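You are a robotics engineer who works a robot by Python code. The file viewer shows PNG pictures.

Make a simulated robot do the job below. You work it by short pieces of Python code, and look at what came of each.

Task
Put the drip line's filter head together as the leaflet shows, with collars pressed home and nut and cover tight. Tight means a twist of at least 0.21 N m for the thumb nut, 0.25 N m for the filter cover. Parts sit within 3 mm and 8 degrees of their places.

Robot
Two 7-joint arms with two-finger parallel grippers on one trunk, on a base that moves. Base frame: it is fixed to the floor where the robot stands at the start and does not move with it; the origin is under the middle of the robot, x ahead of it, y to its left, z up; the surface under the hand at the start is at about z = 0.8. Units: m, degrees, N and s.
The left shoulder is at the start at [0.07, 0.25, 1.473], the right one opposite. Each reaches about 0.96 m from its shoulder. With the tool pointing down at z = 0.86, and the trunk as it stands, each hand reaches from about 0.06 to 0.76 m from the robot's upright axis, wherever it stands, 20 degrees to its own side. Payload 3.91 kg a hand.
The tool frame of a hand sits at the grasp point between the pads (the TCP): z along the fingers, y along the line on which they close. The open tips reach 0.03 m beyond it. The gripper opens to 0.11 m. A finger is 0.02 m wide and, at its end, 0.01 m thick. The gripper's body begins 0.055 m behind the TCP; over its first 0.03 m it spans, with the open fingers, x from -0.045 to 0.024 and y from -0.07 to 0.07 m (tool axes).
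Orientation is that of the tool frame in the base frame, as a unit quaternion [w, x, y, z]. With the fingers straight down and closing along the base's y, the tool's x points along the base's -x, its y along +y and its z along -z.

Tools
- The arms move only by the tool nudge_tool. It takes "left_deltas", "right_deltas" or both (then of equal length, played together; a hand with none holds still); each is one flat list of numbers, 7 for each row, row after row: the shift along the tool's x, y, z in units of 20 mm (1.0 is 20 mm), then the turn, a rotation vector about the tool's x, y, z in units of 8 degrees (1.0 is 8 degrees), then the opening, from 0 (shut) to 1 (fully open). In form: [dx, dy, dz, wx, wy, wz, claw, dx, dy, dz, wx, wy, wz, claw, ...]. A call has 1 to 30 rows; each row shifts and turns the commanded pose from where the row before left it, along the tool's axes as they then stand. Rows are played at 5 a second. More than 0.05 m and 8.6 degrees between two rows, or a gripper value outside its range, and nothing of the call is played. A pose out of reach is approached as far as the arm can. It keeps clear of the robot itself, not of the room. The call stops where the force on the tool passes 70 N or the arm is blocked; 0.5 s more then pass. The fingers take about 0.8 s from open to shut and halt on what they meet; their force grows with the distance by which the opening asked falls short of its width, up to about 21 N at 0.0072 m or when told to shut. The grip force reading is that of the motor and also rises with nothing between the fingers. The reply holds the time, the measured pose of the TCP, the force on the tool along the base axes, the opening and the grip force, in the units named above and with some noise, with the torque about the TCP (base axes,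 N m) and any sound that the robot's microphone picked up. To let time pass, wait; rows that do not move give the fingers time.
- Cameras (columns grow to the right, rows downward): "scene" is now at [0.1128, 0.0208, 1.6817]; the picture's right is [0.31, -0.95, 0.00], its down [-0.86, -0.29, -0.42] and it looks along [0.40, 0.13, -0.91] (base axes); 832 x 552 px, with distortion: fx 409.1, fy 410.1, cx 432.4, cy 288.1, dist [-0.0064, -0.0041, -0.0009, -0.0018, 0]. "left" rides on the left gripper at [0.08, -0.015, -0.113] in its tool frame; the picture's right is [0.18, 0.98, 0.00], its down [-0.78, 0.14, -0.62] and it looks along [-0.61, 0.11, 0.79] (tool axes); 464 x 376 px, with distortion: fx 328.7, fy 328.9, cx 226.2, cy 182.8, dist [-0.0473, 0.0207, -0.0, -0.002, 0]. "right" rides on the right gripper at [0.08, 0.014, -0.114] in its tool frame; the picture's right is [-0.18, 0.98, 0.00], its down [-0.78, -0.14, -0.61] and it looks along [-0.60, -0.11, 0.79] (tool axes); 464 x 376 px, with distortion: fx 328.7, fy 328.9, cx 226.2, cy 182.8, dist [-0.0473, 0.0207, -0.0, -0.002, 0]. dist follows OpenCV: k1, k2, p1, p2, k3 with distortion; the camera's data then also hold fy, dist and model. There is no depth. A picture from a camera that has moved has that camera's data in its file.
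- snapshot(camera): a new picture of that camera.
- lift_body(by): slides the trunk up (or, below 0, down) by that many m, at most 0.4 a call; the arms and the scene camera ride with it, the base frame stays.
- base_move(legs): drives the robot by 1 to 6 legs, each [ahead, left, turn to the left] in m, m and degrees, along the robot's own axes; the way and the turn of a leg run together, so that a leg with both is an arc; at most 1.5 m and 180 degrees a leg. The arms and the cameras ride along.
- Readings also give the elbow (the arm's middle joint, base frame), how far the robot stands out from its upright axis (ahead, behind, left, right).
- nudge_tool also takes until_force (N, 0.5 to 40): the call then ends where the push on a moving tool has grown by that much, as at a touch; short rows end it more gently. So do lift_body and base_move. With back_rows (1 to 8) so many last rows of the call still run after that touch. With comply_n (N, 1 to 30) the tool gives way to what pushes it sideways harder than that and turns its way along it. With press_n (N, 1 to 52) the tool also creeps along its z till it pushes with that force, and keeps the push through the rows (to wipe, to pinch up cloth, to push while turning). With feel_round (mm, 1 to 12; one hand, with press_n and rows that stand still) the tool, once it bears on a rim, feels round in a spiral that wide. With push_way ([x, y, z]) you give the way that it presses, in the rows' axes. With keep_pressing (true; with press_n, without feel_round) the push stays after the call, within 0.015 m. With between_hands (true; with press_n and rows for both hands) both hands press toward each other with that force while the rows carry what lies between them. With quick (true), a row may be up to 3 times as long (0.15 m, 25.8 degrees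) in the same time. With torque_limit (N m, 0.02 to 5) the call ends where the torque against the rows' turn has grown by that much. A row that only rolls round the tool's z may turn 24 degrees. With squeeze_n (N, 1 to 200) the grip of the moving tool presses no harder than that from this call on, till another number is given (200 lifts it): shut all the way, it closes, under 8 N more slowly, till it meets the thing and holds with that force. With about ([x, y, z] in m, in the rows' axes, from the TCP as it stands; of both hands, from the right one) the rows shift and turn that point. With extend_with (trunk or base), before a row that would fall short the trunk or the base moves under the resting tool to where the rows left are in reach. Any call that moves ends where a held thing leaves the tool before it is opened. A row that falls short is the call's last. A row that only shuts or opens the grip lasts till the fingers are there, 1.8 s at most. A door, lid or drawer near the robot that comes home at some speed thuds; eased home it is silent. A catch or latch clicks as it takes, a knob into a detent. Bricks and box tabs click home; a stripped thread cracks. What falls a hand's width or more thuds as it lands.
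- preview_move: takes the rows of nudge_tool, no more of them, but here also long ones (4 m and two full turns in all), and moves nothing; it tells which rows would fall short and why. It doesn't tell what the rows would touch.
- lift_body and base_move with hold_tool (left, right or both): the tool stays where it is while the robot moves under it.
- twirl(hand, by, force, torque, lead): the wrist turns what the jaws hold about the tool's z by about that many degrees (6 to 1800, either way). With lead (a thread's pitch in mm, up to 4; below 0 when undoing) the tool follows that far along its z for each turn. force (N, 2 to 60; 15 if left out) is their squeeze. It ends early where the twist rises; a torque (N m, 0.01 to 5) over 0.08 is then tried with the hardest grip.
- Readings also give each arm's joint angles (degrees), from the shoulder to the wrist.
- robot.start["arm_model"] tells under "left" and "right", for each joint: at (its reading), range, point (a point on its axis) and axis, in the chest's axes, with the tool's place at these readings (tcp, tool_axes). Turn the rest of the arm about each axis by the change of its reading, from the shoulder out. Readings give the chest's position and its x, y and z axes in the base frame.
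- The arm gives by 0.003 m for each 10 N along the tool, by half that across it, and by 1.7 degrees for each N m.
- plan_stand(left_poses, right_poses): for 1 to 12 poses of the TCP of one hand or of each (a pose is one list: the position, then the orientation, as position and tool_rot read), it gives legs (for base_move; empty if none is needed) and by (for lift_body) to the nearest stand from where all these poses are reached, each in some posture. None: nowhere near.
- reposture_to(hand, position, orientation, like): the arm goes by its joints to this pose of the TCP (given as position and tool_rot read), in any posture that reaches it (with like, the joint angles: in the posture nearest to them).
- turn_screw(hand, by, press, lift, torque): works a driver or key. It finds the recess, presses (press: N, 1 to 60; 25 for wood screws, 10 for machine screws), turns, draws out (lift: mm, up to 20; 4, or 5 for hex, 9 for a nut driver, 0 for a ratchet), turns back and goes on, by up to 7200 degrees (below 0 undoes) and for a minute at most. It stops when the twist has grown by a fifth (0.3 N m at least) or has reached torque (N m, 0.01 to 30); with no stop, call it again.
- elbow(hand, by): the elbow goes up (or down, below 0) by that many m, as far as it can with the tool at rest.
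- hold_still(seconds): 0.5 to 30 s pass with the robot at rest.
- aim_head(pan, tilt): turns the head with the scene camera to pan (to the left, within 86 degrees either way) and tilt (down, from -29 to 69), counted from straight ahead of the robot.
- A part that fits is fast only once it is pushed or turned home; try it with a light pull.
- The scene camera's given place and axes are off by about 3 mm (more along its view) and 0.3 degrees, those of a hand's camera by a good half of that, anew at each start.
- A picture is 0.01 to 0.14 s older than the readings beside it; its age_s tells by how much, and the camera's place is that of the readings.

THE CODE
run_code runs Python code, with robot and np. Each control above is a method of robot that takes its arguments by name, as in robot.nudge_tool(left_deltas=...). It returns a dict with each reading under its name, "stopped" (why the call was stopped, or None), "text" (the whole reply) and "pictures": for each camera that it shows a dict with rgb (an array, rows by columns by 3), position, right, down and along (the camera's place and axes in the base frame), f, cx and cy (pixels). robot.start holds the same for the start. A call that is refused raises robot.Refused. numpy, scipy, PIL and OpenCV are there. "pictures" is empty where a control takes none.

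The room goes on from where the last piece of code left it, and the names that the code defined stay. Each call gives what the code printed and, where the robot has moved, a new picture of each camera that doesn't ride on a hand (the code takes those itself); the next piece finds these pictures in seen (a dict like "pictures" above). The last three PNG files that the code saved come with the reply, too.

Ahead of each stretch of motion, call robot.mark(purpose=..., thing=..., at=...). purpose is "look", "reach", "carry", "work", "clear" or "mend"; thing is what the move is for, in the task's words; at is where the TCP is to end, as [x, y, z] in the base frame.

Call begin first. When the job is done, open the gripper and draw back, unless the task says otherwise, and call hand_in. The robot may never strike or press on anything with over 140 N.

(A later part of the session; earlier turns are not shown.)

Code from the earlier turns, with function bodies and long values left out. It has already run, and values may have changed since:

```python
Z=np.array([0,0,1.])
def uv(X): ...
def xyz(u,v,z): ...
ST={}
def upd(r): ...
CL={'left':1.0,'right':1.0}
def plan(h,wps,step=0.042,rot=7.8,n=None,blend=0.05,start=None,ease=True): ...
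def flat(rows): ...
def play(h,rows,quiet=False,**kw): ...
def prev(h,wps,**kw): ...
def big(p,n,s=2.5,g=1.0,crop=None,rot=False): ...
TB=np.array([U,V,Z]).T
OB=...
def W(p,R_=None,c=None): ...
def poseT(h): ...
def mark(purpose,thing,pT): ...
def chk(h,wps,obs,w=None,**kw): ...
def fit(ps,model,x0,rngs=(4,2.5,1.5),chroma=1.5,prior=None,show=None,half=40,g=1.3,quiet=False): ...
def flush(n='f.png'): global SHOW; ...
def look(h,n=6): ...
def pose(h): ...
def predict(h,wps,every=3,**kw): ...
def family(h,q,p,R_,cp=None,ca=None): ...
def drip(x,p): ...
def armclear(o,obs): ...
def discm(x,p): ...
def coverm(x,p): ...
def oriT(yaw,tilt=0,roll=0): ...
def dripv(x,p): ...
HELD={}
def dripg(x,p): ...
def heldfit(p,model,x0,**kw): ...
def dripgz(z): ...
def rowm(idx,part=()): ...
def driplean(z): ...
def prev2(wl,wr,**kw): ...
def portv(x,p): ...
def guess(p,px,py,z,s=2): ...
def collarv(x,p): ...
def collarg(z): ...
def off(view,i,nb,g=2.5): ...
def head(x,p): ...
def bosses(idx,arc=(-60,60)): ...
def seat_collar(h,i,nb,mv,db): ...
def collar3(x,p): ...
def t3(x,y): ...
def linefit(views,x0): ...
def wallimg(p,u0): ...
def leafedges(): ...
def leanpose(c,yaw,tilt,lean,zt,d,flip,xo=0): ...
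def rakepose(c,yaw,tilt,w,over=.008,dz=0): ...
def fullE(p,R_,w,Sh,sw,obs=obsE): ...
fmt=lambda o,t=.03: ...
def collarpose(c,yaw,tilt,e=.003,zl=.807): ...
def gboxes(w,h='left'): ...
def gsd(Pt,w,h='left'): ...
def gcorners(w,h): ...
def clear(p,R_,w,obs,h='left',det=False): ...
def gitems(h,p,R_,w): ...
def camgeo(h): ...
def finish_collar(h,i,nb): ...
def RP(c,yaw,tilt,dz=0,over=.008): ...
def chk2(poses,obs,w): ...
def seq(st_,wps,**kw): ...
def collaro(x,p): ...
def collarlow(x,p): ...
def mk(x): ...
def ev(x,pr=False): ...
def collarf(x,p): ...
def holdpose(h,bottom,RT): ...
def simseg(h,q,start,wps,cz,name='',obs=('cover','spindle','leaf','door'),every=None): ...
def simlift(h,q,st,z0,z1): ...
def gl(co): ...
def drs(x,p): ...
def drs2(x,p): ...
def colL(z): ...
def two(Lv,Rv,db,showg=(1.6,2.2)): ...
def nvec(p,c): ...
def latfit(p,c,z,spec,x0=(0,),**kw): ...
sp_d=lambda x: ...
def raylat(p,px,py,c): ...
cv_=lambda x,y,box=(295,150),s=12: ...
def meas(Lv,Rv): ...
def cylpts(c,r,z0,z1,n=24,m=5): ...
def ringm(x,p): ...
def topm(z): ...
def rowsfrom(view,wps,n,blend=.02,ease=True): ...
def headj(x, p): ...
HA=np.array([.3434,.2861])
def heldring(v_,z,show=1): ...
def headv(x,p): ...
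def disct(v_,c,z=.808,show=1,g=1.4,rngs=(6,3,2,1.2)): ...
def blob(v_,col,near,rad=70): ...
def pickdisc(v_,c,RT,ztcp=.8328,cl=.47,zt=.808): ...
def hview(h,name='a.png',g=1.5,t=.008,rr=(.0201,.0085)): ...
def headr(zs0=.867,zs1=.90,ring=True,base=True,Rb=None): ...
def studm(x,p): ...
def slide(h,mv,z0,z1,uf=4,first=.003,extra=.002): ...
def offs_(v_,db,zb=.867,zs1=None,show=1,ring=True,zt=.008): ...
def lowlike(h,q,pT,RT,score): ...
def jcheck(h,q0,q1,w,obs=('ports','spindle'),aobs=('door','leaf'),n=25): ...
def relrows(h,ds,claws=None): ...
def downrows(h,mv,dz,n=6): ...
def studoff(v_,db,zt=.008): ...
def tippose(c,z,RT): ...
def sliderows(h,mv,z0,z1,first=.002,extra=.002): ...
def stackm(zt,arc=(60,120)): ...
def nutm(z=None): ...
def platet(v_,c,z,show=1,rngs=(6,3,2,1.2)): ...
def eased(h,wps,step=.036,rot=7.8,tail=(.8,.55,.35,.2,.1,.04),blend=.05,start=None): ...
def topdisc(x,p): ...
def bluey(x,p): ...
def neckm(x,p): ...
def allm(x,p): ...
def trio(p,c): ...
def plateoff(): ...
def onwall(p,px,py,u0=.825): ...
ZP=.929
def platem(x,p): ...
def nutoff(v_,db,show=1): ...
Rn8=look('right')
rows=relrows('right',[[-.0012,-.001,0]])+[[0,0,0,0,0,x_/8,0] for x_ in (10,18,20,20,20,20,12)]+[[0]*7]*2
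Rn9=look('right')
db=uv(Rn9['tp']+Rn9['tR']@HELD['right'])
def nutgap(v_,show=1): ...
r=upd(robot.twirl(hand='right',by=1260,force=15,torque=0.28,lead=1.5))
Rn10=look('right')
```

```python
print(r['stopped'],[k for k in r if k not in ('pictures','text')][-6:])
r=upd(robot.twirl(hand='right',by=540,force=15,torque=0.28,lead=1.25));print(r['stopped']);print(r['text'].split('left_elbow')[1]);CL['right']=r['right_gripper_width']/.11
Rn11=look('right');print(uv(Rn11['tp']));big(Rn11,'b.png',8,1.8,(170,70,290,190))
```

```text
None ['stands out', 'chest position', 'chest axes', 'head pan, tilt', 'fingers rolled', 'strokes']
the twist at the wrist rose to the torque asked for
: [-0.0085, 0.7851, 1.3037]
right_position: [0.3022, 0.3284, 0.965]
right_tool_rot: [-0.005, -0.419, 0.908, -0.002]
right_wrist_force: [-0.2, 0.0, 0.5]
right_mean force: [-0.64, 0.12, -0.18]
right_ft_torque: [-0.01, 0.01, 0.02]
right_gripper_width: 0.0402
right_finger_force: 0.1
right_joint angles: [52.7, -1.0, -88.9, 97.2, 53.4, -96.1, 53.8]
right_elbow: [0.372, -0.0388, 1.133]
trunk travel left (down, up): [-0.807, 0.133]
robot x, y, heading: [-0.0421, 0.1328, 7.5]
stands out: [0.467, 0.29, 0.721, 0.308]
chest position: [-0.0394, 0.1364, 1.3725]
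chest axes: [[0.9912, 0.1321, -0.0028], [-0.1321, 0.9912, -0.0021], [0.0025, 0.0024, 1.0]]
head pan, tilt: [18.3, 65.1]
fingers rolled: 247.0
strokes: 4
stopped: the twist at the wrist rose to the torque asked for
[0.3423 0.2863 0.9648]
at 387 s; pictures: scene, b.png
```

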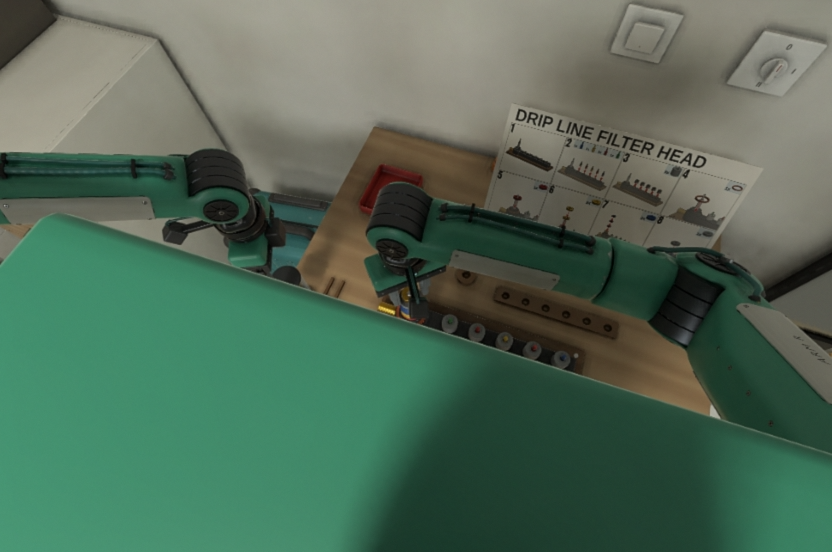

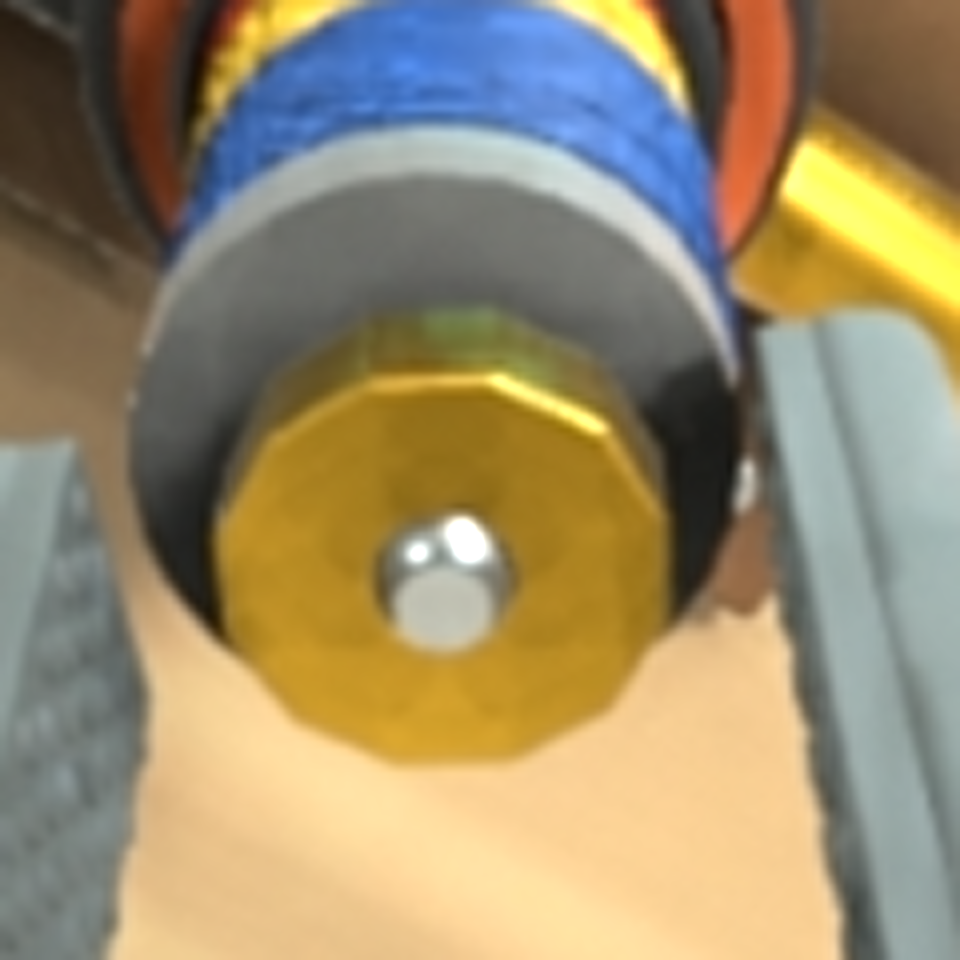

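```python
r=play('right',[[0]*7]+[[0,0,0,0,0,1/8,0]]*4,torque_limit=.29)
print(r['stopped'],r['right_ft_torque'])
v_=look('right');big(v_,'b.png',8,1.8,(170,70,290,190))
```

```text
t=388.6 stopped=stopped in row 4 (right hand): the torque grew by the amount asked; the commanded pose is now the measured one
 right uvz=[0.3427 0.2864 0.9657] tilt=0.8 F=[-0.7, 1.1, -0.6] T=[0.03, 0.0, 0.0] w=0.0254 g=21.4 q=[52.4, -1.0, -88.5, 97.2, 53.4, -96.3, 55.0]
  | right joints allow a turn about the tool's z of: [140.0, -240.0]
  | stopped in row 4 (right hand): the torque grew by the amount asked; the commanded pose is now the measured one
stopped in row 4 (right hand): the torque grew by the amount asked; the commanded pose is now the measured one [0.03, 0.0, 0.0]
at 389 s; pictures: scene, b.png
```

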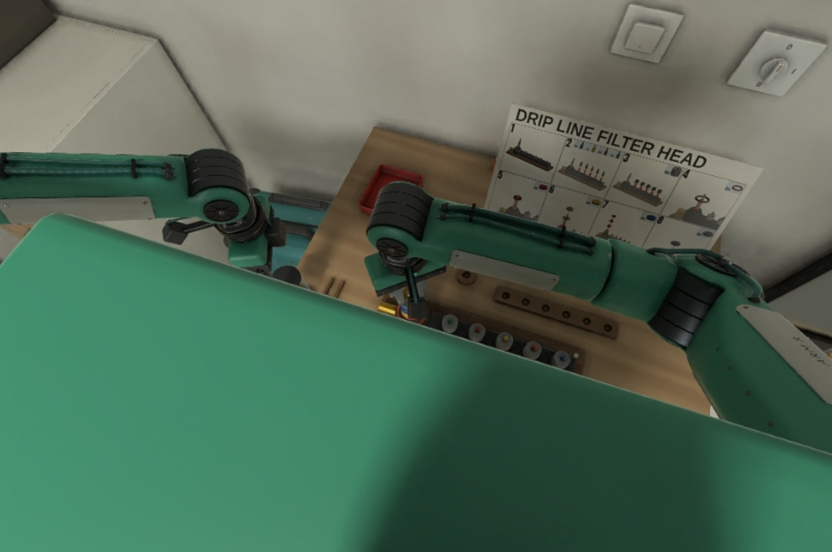

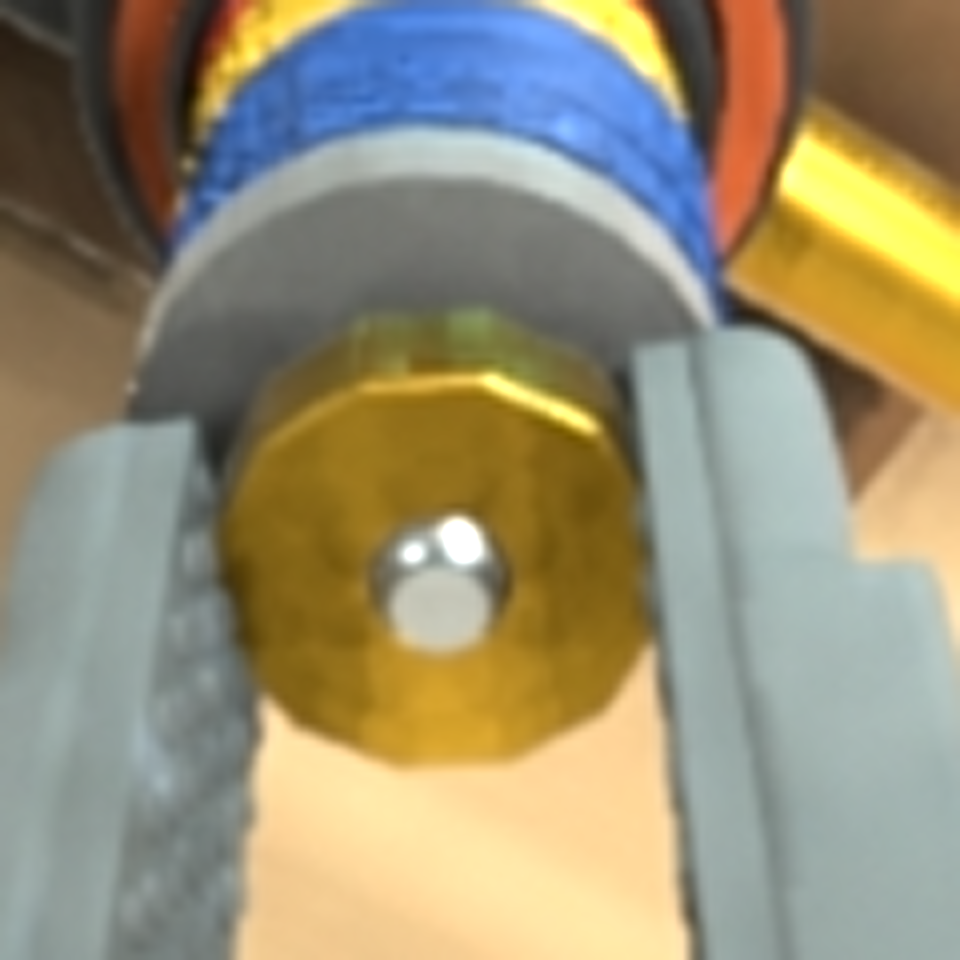

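```python
pr,Rr=poseT('right');yaw_r=np.degrees(np.arctan2(-Rr[1,0],-Rr[0,0]));print(pr,yaw_r)
OB['stack']=np.vstack([cylpts(HA,.0205,.867,.929,24,7),cylpts(HA,.014,.929,.943,12,3)])
CL['right']=.4
for pk,yw,tl in [((.30,.09,.955),75,46),((.29,.10,.955),70,46),((.31,.07,.96),80,46)]:
    RK=oriT(yw,tl)
    wr=[W([*pr[:2],1.0],Rr,.42),W([.325,.2,.99],oriT(55,16),.7),W(pk,RK,1.)]
    o=predict('right',wr,every=30,blend=.025);armclear(o,['door','ports']);chk('right',wr,['stack','ports'],blend=.025);prev('right',wr)
    cp_=np.array(pk)+RK@[.08,.014,-.114]
    for z in (.852,.95): d_=RK.T@(np.r_[HA,z]-cp_);print('   view',np.degrees(np.arctan2(-d_[0],d_[2])).round(1),np.degrees(np.arctan2(d_[1],d_[2])).round(1))
CL['right']=0
```

```text
[0.3427 0.2864 0.9657] 40.787228471833885
0 [ 54.  -1. -87.  98.  55. -98.  55.] elbow [ 0.367 -0.081  1.138] wrist [0.345 0.287 1.177]
9 [  46.   49. -100.  129.   22.  -34.   24.] elbow [ 0.243 -0.4    1.18 ] wrist [ 0.265 -0.042  1.087]
arm clearance {'door': 20, 'ports': 175}
clearance {'stack': 7.7, 'ports': 43.0}
10 rows: every row is in reach
   view 23.8 -0.9
   view 39.5 -1.1
0 [ 54.  -1. -87.  98.  55. -98.  55.] elbow [ 0.367 -0.08   1.137] wrist [0.345 0.287 1.176]
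9 [ 43.  47. -99. 131.  13. -39.  34.] elbow [ 0.237 -0.391  1.162] wrist [ 0.243 -0.028  1.087]
arm clearance {'door': 25, 'ports': 181}
clearance {'stack': 7.7, 'ports': 39.5}
9 rows: every row is in reach
   view 23.3 -0.1
   view 39.4 -0.1
0 [ 54.  -1. -87.  98.  55. -98.  55.] elbow [ 0.367 -0.081  1.138] wrist [0.345 0.287 1.178]
9 [  52.   52. -103.  128.   34.  -28.   12.] elbow [ 0.247 -0.414  1.208] wrist [ 0.286 -0.065  1.092]
arm clearance {'door': 14, 'ports': 179}
clearance {'stack': 7.7}
10 rows: every row is in reach
   view 24.0 -1.5
   view 38.9 -1.9
at 389 s; pictures: scene
```

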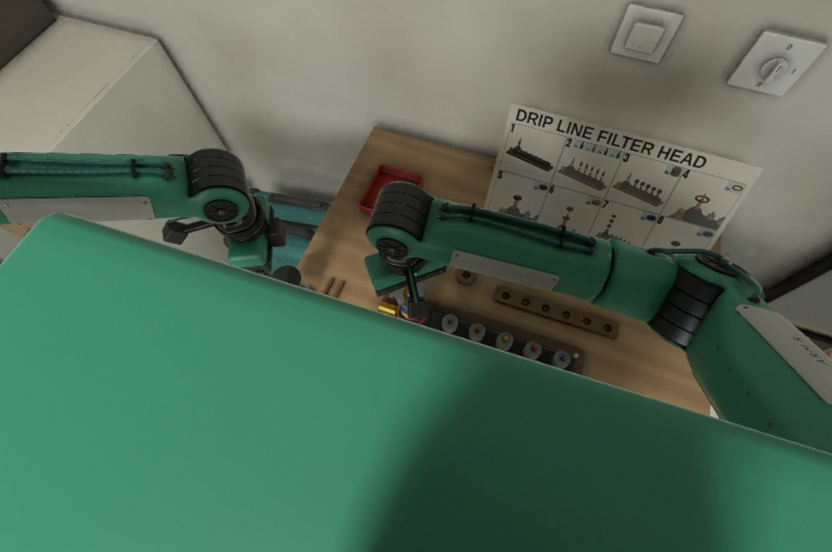

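```python
CL['right']=.4
for pk,yw,tl in [((.27,.13,.945),62,46),((.255,.135,.945),58,46),((.27,.13,.96),62,40),((.26,.12,.96),58,40),((.24,.14,.96),52,40)]:
    RK=oriT(yw,tl)
    wr=[W([*pr[:2],1.0],Rr,.42),W([.315,.21,.99],oriT(48,14),.7),W(pk,RK,1.)]
    print(pk,yw,tl);simseg('right',ST['right_joint angles'],pose('right'),wr,1.372,obs=('door','ports'));chk('right',wr,['stack','ports'],blend=.025);prev('right',wr)
    cp_=np.array(pk)+RK@[.08,.014,-.114]
    print('   view',[(np.degrees(np.arctan2(-d_[0],d_[2])).round(1),np.degrees(np.arctan2(d_[1],d_[2])).round(1)) for d_ in [RK.T@(np.r_[HA,z]-cp_) for z in (.852,.95)]])
CL['right']=0
```

```text
(0.27, 0.13, 0.945) 62 46
 [  41.   40. -103.  131.   -2.  -51.   51.] elbow [ 0.252 -0.355  1.127] margin 13 err 0.000 {'door': 31, 'ports': 188}
clearance {'stack': 7.7, 'ports': 28.2}
9 rows: every row is in reach
   view [(np.float64(23.7), np.float64(-1.0)), (np.float64(40.9), np.float64(-1.3))]
(0.255, 0.135, 0.945) 58 46
 [  40.   38. -105.  132.   -8.  -56.   57.] elbow [ 0.25  -0.343  1.114] margin 12 err 0.000 {'door': 37, 'ports': 192}
clearance {'stack': 7.7, 'ports': 34.1}
9 rows: every row is in reach
   view [(np.float64(23.9), np.float64(-1.7)), (np.float64(41.0), np.float64(-2.2))]
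(0.27, 0.13, 0.96) 62 40
 [  45.   37. -103.  133.    8.  -59.   48.] elbow [ 0.274 -0.342  1.134] margin 11 err 0.000 {'door': 27, 'ports': 192}
clearance {'stack': 7.7, 'ports': 41.8}
8 rows: every row is in reach
   view [(np.float64(24.9), np.float64(-1.0)), (np.float64(41.5), np.float64(-1.4))]
(0.26, 0.12, 0.96) 58 40
 [  43.   38. -104.  135.    3.  -62.   53.] elbow [ 0.265 -0.347  1.13 ] margin 9 err 0.000 {'door': 29, 'ports': 192}
clearance {'stack': 7.7, 'ports': 45.8}
8 rows: every row is in reach
   view [(np.float64(25.8), np.float64(0.6)), (np.float64(41.8), np.float64(0.8))]
(0.24, 0.14, 0.96) 52 40
 [  41.   32. -107.  135.   -3.  -71.   61.] elbow [ 0.271 -0.311  1.106] margin 9 err 0.000 {'door': 42, 'ports': 192}
clearance {'stack': 7.7}
8 rows: every row is in reach
   view [(np.float64(25.3), np.float64(-1.0)), (np.float64(41.7), np.float64(-1.3))]
at 389 s; pictures: scene
```

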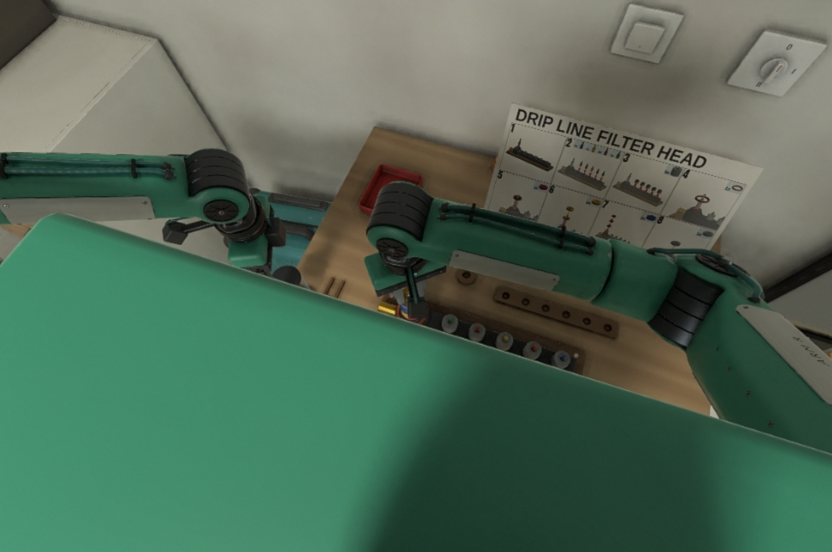

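```python
CL['right']=.4
wr=[W([*pr[:2],1.0],Rr,.45)]
qa=predict('right',wr,every=30)[-1][0];CL['right']=0
for pk,yw,tl in [((.29,.10,.96),70,46),((.28,.11,.97),66,42)]:
    RK=oriT(yw,tl);F=family('right',[43,47,-99,131,13,-39,34],TB@np.array(pk),TB@RK)
    for q,pts,mg in F[::2]:
        if mg>10 and .98<pts[3][2]<1.12 and pts[3][1]<-.15: print(pk,np.round(q),np.round(pts[3],3));jcheck('right',qa,q,.05,obs=('ports','stack'))
```

```text
0 [ 54.  -2. -86.  99.  56. -99.  56.] elbow [ 0.37  -0.079  1.142] wrist [0.345 0.288 1.19 ]
(0.29, 0.1, 0.96) [ 22.  47. -76. 131.  24. -45.  12.] [ 0.159 -0.389  1.109]
{'ports': 13.8, 'stack': -0.7}
arm clearance {'door': 62, 'leaf': 244}
(0.29, 0.1, 0.96) [ 17.  46. -70. 131.  26. -46.   7.] [ 0.138 -0.384  1.095]
{'ports': 14.3, 'stack': 1.6}
arm clearance {'door': 76, 'leaf': 244}
(0.29, 0.1, 0.96) [ 12.  44. -64. 131.  28. -48.   2.] [ 0.115 -0.376  1.082]
{'ports': 16.1, 'stack': 6.0}
arm clearance {'door': 93, 'leaf': 244}
(0.29, 0.1, 0.96) [  7.  42. -58. 131.  30. -51.  -4.] [ 0.092 -0.366  1.068]
{'ports': 18.8, 'stack': 11.5}
arm clearance {'door': 109, 'leaf': 244}
(0.29, 0.1, 0.96) [  2.  39. -52. 131.  31. -53.  -9.] [ 0.067 -0.352  1.055]
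{'ports': 23.4, 'stack': 6.9}
arm clearance {'door': 126, 'leaf': 244}
(0.29, 0.1, 0.96) [ -3.  36. -47. 131.  33. -56. -14.] [ 0.042 -0.336  1.042]
{'ports': 28.5, 'stack': 1.7}
arm clearance {'door': 139, 'leaf': 244}
(0.29, 0.1, 0.96) [ -7.  33. -42. 131.  34. -59. -20.] [ 0.017 -0.315  1.03 ]
{'ports': 33.7, 'stack': 1.0}
arm clearance {'door': 151, 'leaf': 244}
(0.29, 0.1, 0.96) [-11.  28. -37. 131.  34. -62. -25.] [-0.008 -0.291  1.019]
{'ports': 39.0, 'stack': 3.7}
arm clearance {'door': 162, 'leaf': 244}
(0.29, 0.1, 0.96) [-15.  24. -32. 131.  34. -65. -31.] [-0.033 -0.262  1.01 ]
{'ports': 43.9, 'stack': 11.0}
arm clearance {'door': 173, 'leaf': 244}
(0.29, 0.1, 0.96) [-18.  19. -28. 131.  34. -69. -37.] [-0.055 -0.23   1.004]
{'ports': 44.3, 'stack': 19.3}
arm clearance {'door': 182, 'leaf': 244}
(0.29, 0.1, 0.96) [-20.  13. -24. 131.  34. -73. -42.] [-0.075 -0.194  1.   ]
{'ports': 44.3, 'stack': 24.1}
arm clearance {'door': 190, 'leaf': 244}
(0.29, 0.1, 0.96) [-23.   7. -20. 131.  33. -76. -48.] [-0.092 -0.156  0.999]
{'ports': 44.3, 'stack': 26.8}
arm clearance {'door': 195, 'leaf': 244}
at 389 s; pictures: none, as the robot has not moved
```

```python
sc=robot.snapshot(camera='scene')['pictures']['scene'];big(sc,'a.png',1.8,1.1)
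Lc=look('left');big(Lc,'b.png',2.5,1.3)
Rn=look('right');big(Rn,'c.png',2.5,1.3)
print(poseT('left'),poseT('right'))
```

```text
(array([0.318 , 0.5249, 0.9679]), array([[-0.4251,  0.9051, -0.0034],
       [ 0.9051,  0.4251, -0.0039],
       [-0.0021, -0.0047, -1.    ]])) (array([0.3427, 0.2864, 0.9657]), array([[-0.7571, -0.6532, -0.0132],
       [-0.6532,  0.7572, -0.0062],
       [ 0.014 ,  0.0039, -0.9999]]))
at 389 s; pictures: a.png, b.png, c.png
```

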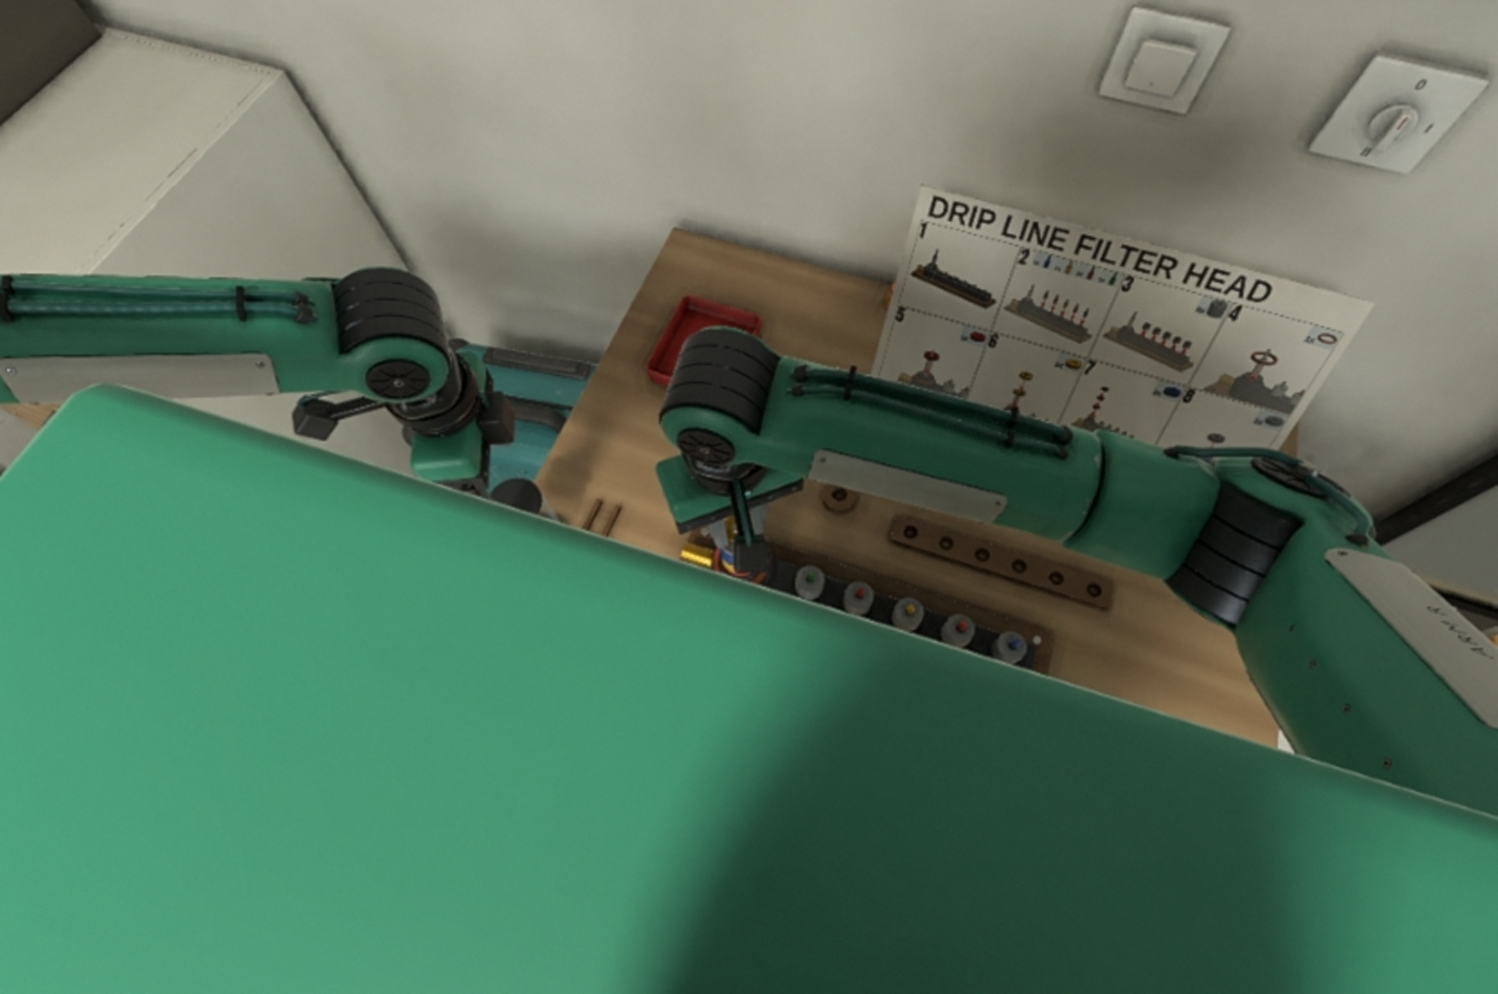

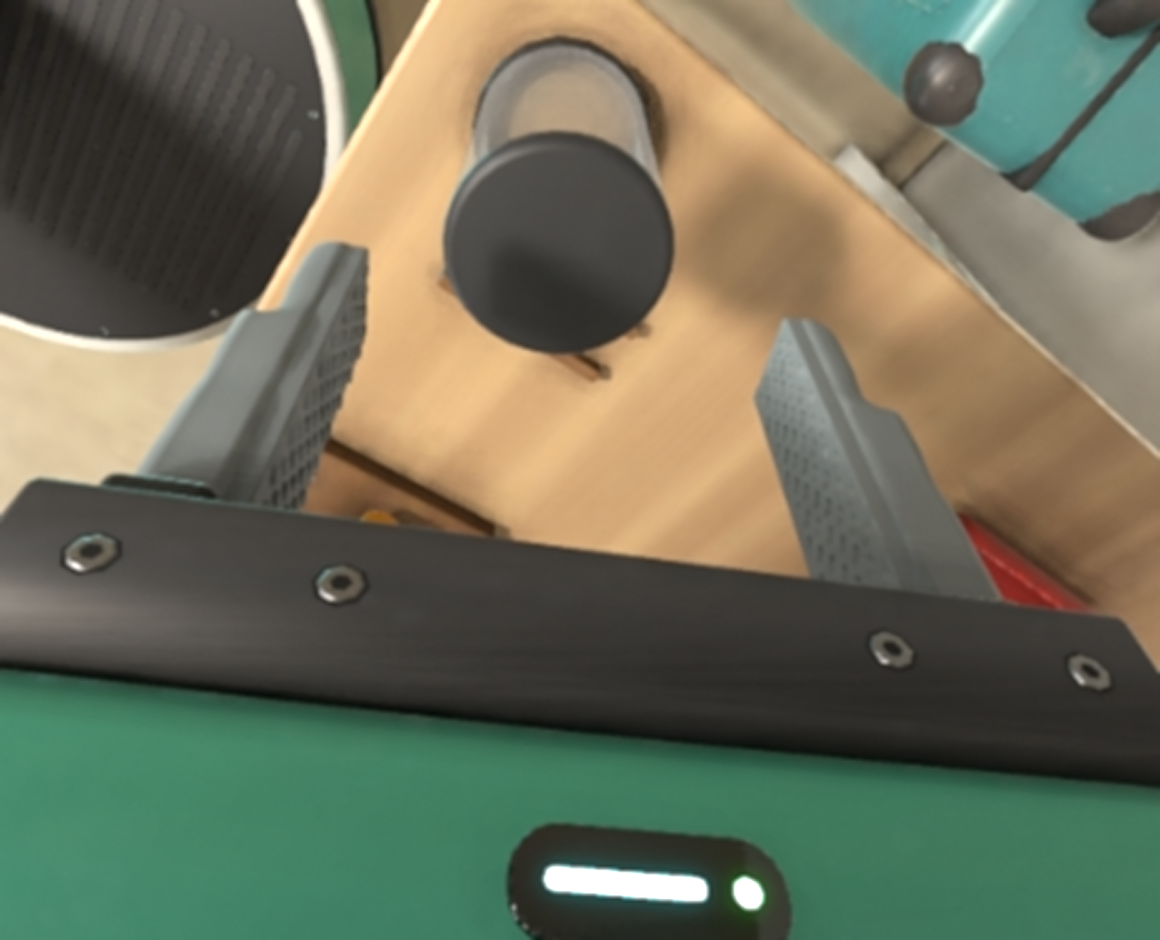

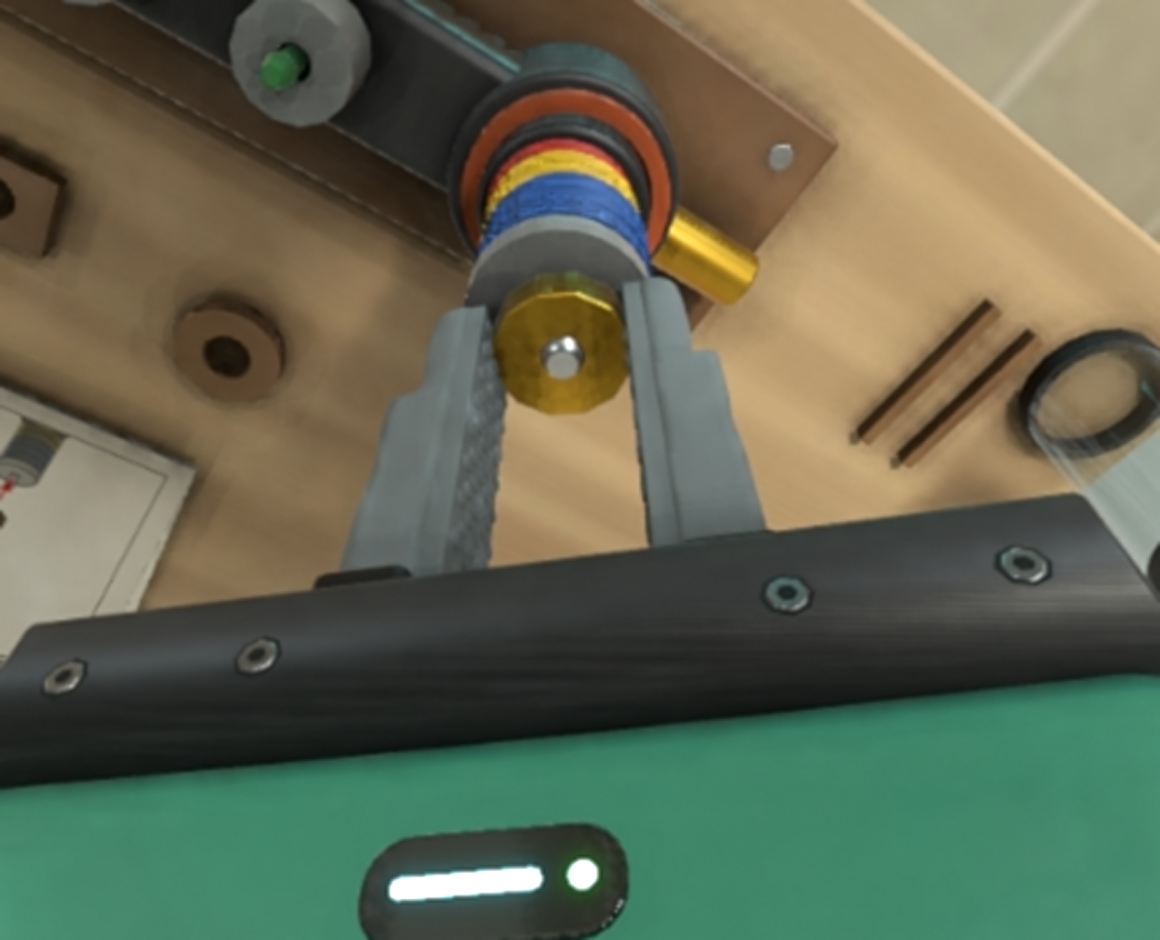

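```python
pr,Rr=poseT('right')
def seen_from(h,pT,RT,X):
    c=np.array([.08,.014 if h=='right' else -.015,-.113]);d=RT.T@(np.array(X)-pT)-c
    return np.round([np.degrees(np.arctan2(-d[0],d[2])),np.degrees(np.arctan2(d[1],d[2])),np.linalg.norm(d)],3)
for pT,yaw,tilt in [((.24,.14,.96),52,40),((.25,.13,.97),55,36),((.27,.12,.98),62,32),((.23,.15,.97),48,38),((.26,.12,.99),58,28)]:
    pT=np.array(pT);RT=oriT(yaw,tilt)
    wps=[W(pr+[0,0,.035],Rr,.5),W(pT,RT,.8)]
    print(pT,yaw,tilt,'neck',seen_from('right',pT,RT,[*HA,.855]),'top',seen_from('right',pT,RT,[*HA,.95]))
    o=predict('right',wps,every=100);armclear(o,['door','leaf']);chk('right',wps,['stack','ports'],w=.045)
xc2=fit(Lc,coverm,[.3159,.5206,.0274,.0965],show=True,half=70);flush('a.png')
```

```text
[0.24 0.14 0.96] 52 40 neck [25.86  -1.028  0.343] top [41.786 -1.345  0.316]
0 [ 54.  -1. -87.  98.  55. -98.  55.] elbow [ 0.367 -0.08   1.138] wrist [0.345 0.287 1.176]
7 [  42.   33. -108.  135.   -4.  -71.   63.] elbow [ 0.275 -0.31   1.113] wrist [0.165 0.044 1.106]
arm clearance {'door': 45, 'leaf': 244}
clearance {'stack': 8.0}
[0.25 0.13 0.97] 55 36 neck [26.981 -0.178  0.351] top [42.359 -0.237  0.319]
0 [ 54.  -1. -87.  98.  55. -98.  55.] elbow [ 0.367 -0.081  1.138] wrist [0.345 0.287 1.179]
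6 [  45.   34. -105.  137.    6.  -70.   56.] elbow [ 0.281 -0.32   1.127] wrist [0.186 0.038 1.124]
arm clearance {'door': 35, 'leaf': 244}
clearance {'stack': 8.0}
[0.27 0.12 0.98] 62 32 neck [27.982 -0.151  0.357] top [42.882 -0.203  0.32 ]
0 [ 54.  -1. -87.  98.  55. -98.  55.] elbow [ 0.367 -0.081  1.138] wrist [0.345 0.287 1.178]
6 [  48.   37. -100.  136.   19.  -67.   44.] elbow [ 0.289 -0.334  1.147] wrist [0.223 0.031 1.141]
arm clearance {'door': 24, 'leaf': 243}
clearance {'stack': 8.0}
[0.23 0.15 0.97] 48 38 neck [25.438 -1.32   0.346] top [41.07  -1.736  0.315]
0 [ 54.  -1. -87.  98.  55. -98.  55.] elbow [ 0.367 -0.081  1.138] wrist [0.345 0.287 1.179]
6 [  44.   28. -109.  136.   -2.  -79.   68.] elbow [ 0.29  -0.281  1.106] wrist [0.152 0.063 1.12 ]
arm clearance {'door': 50, 'leaf': 244}
clearance {'stack': 8.0}
[0.26 0.12 0.99] 58 28 neck [29.431  0.591  0.366] top [43.682  0.802  0.325]
0 [ 54.  -1. -87.  98.  55. -98.  55.] elbow [ 0.367 -0.08   1.137] wrist [0.345 0.287 1.176]
6 [  49.   34. -100.  138.   22.  -76.   50.] elbow [ 0.301 -0.315  1.144] wrist [0.213 0.044 1.158]
arm clearance {'door': 23, 'leaf': 243}
clearance {'stack': 8.0}
fit [0.3146 0.5227 0.0267 0.1018] med res 0.06
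at 389 s; pictures: a.png
```

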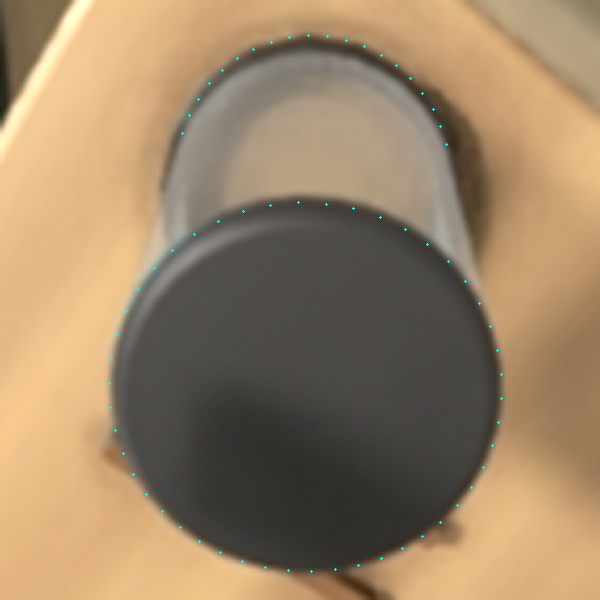

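```python
pT=np.array([.238,.142,.96]);RT=oriT(51,43)
wps=[W(pr+[0,0,.04],Rr,.5),W(pT,RT,.8)]
o=predict('right',wps,every=100);armclear(o,['door','leaf']);chk('right',wps,['stack','ports'],w=.045)
mark('clear','thumb nut',pT)
CL['right']=.42
rows,_=plan('right',wps)
rows=[[0]*6+[.42]]+rows
print(robot.preview_move(right_deltas=flat(rows))['text'])
r=play('right',rows)
print('elbow',uv(np.array(r['right_elbow'])))
Rs=look('right');big(Rs,'a.png',2.5,1.3,rot=True)
```

```text
0 [ 54.  -1. -87.  98.  55. -98.  55.] elbow [ 0.367 -0.08   1.138] wrist [0.345 0.288 1.178]
7 [  42.   33. -109.  135.   -9.  -70.   65.] elbow [ 0.269 -0.312  1.11 ] wrist [0.156 0.041 1.099]
arm clearance {'door': 46, 'leaf': 243}
clearance {'stack': 8.0}
every row is in reach
t=391.4 stopped=None
 right uvz=[0.2395 0.1413 0.9593] tilt=43.3 F=[-1.1, 1.0, -0.5] T=[0.01, 0.0, 0.0] w=0.0881 g=0.0 q=[41.7, 33.2, -109.7, 135.4, -9.2, -69.4, 65.1]
  | right joints allow a turn about the tool's z of: [210.0, -280.0]
elbow [ 0.2694 -0.3159  1.1102]
at 391 s; pictures: scene, a.png
```

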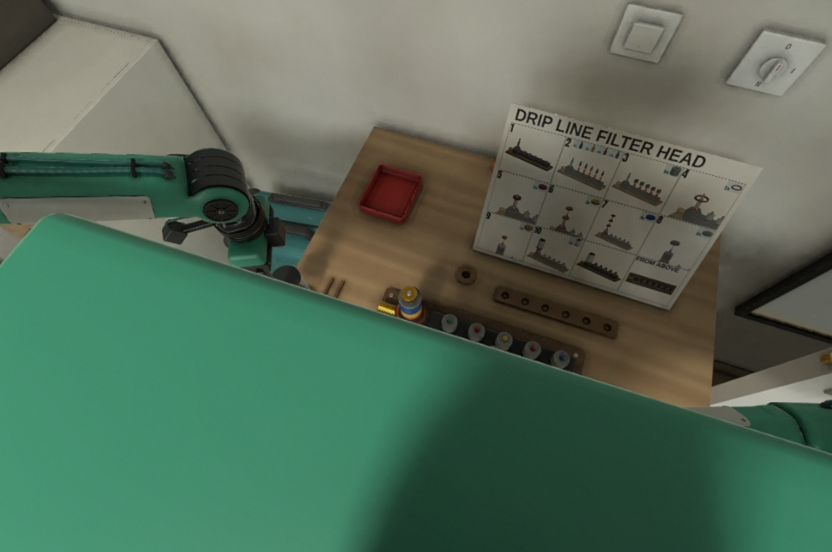

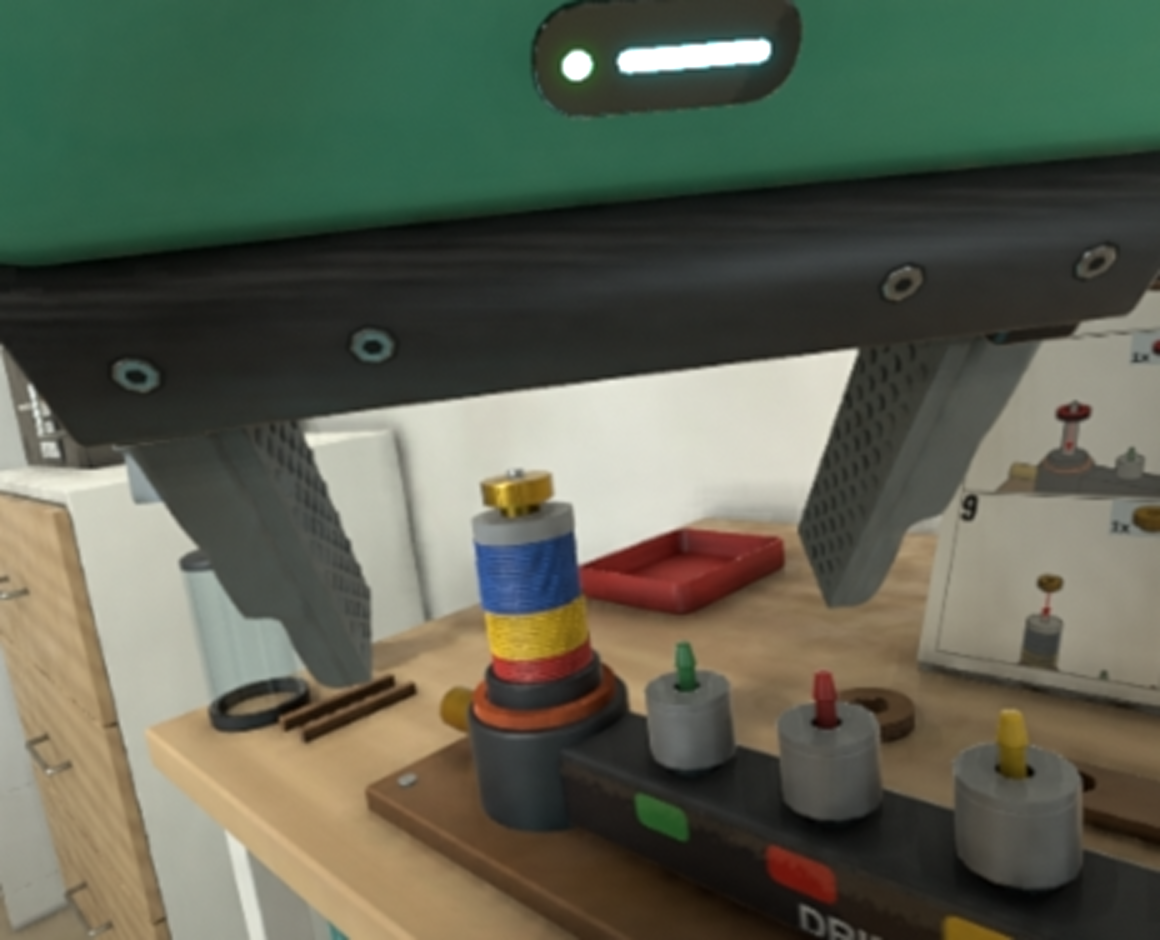

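```python
Rs=look('right',12)
big(Rs,'a.png',8,1.4,(210,70,310,200),rot=True)
big(Rs,'b.png',8,1.2,(320,60,420,180),rot=True)
def cov2(x,p):
    sp=[('c',x[4],0,(-70,70))]
    if p is Lc: sp+=[('c',x[2],x[3]-.002,[(70,290)])]
    return xyz(x[0],x[1],.8),Z,sp
xc3=fit([Lc,Rs,Rn],cov2,[.3159,.5206,.0274,.0985,.029],show=True,half=40);flush('c.png')
```

```text
fit [0.3145 0.5229 0.0264 0.1047 0.0263] med res 0.03
at 391 s; pictures: a.png, b.png, c.png
```

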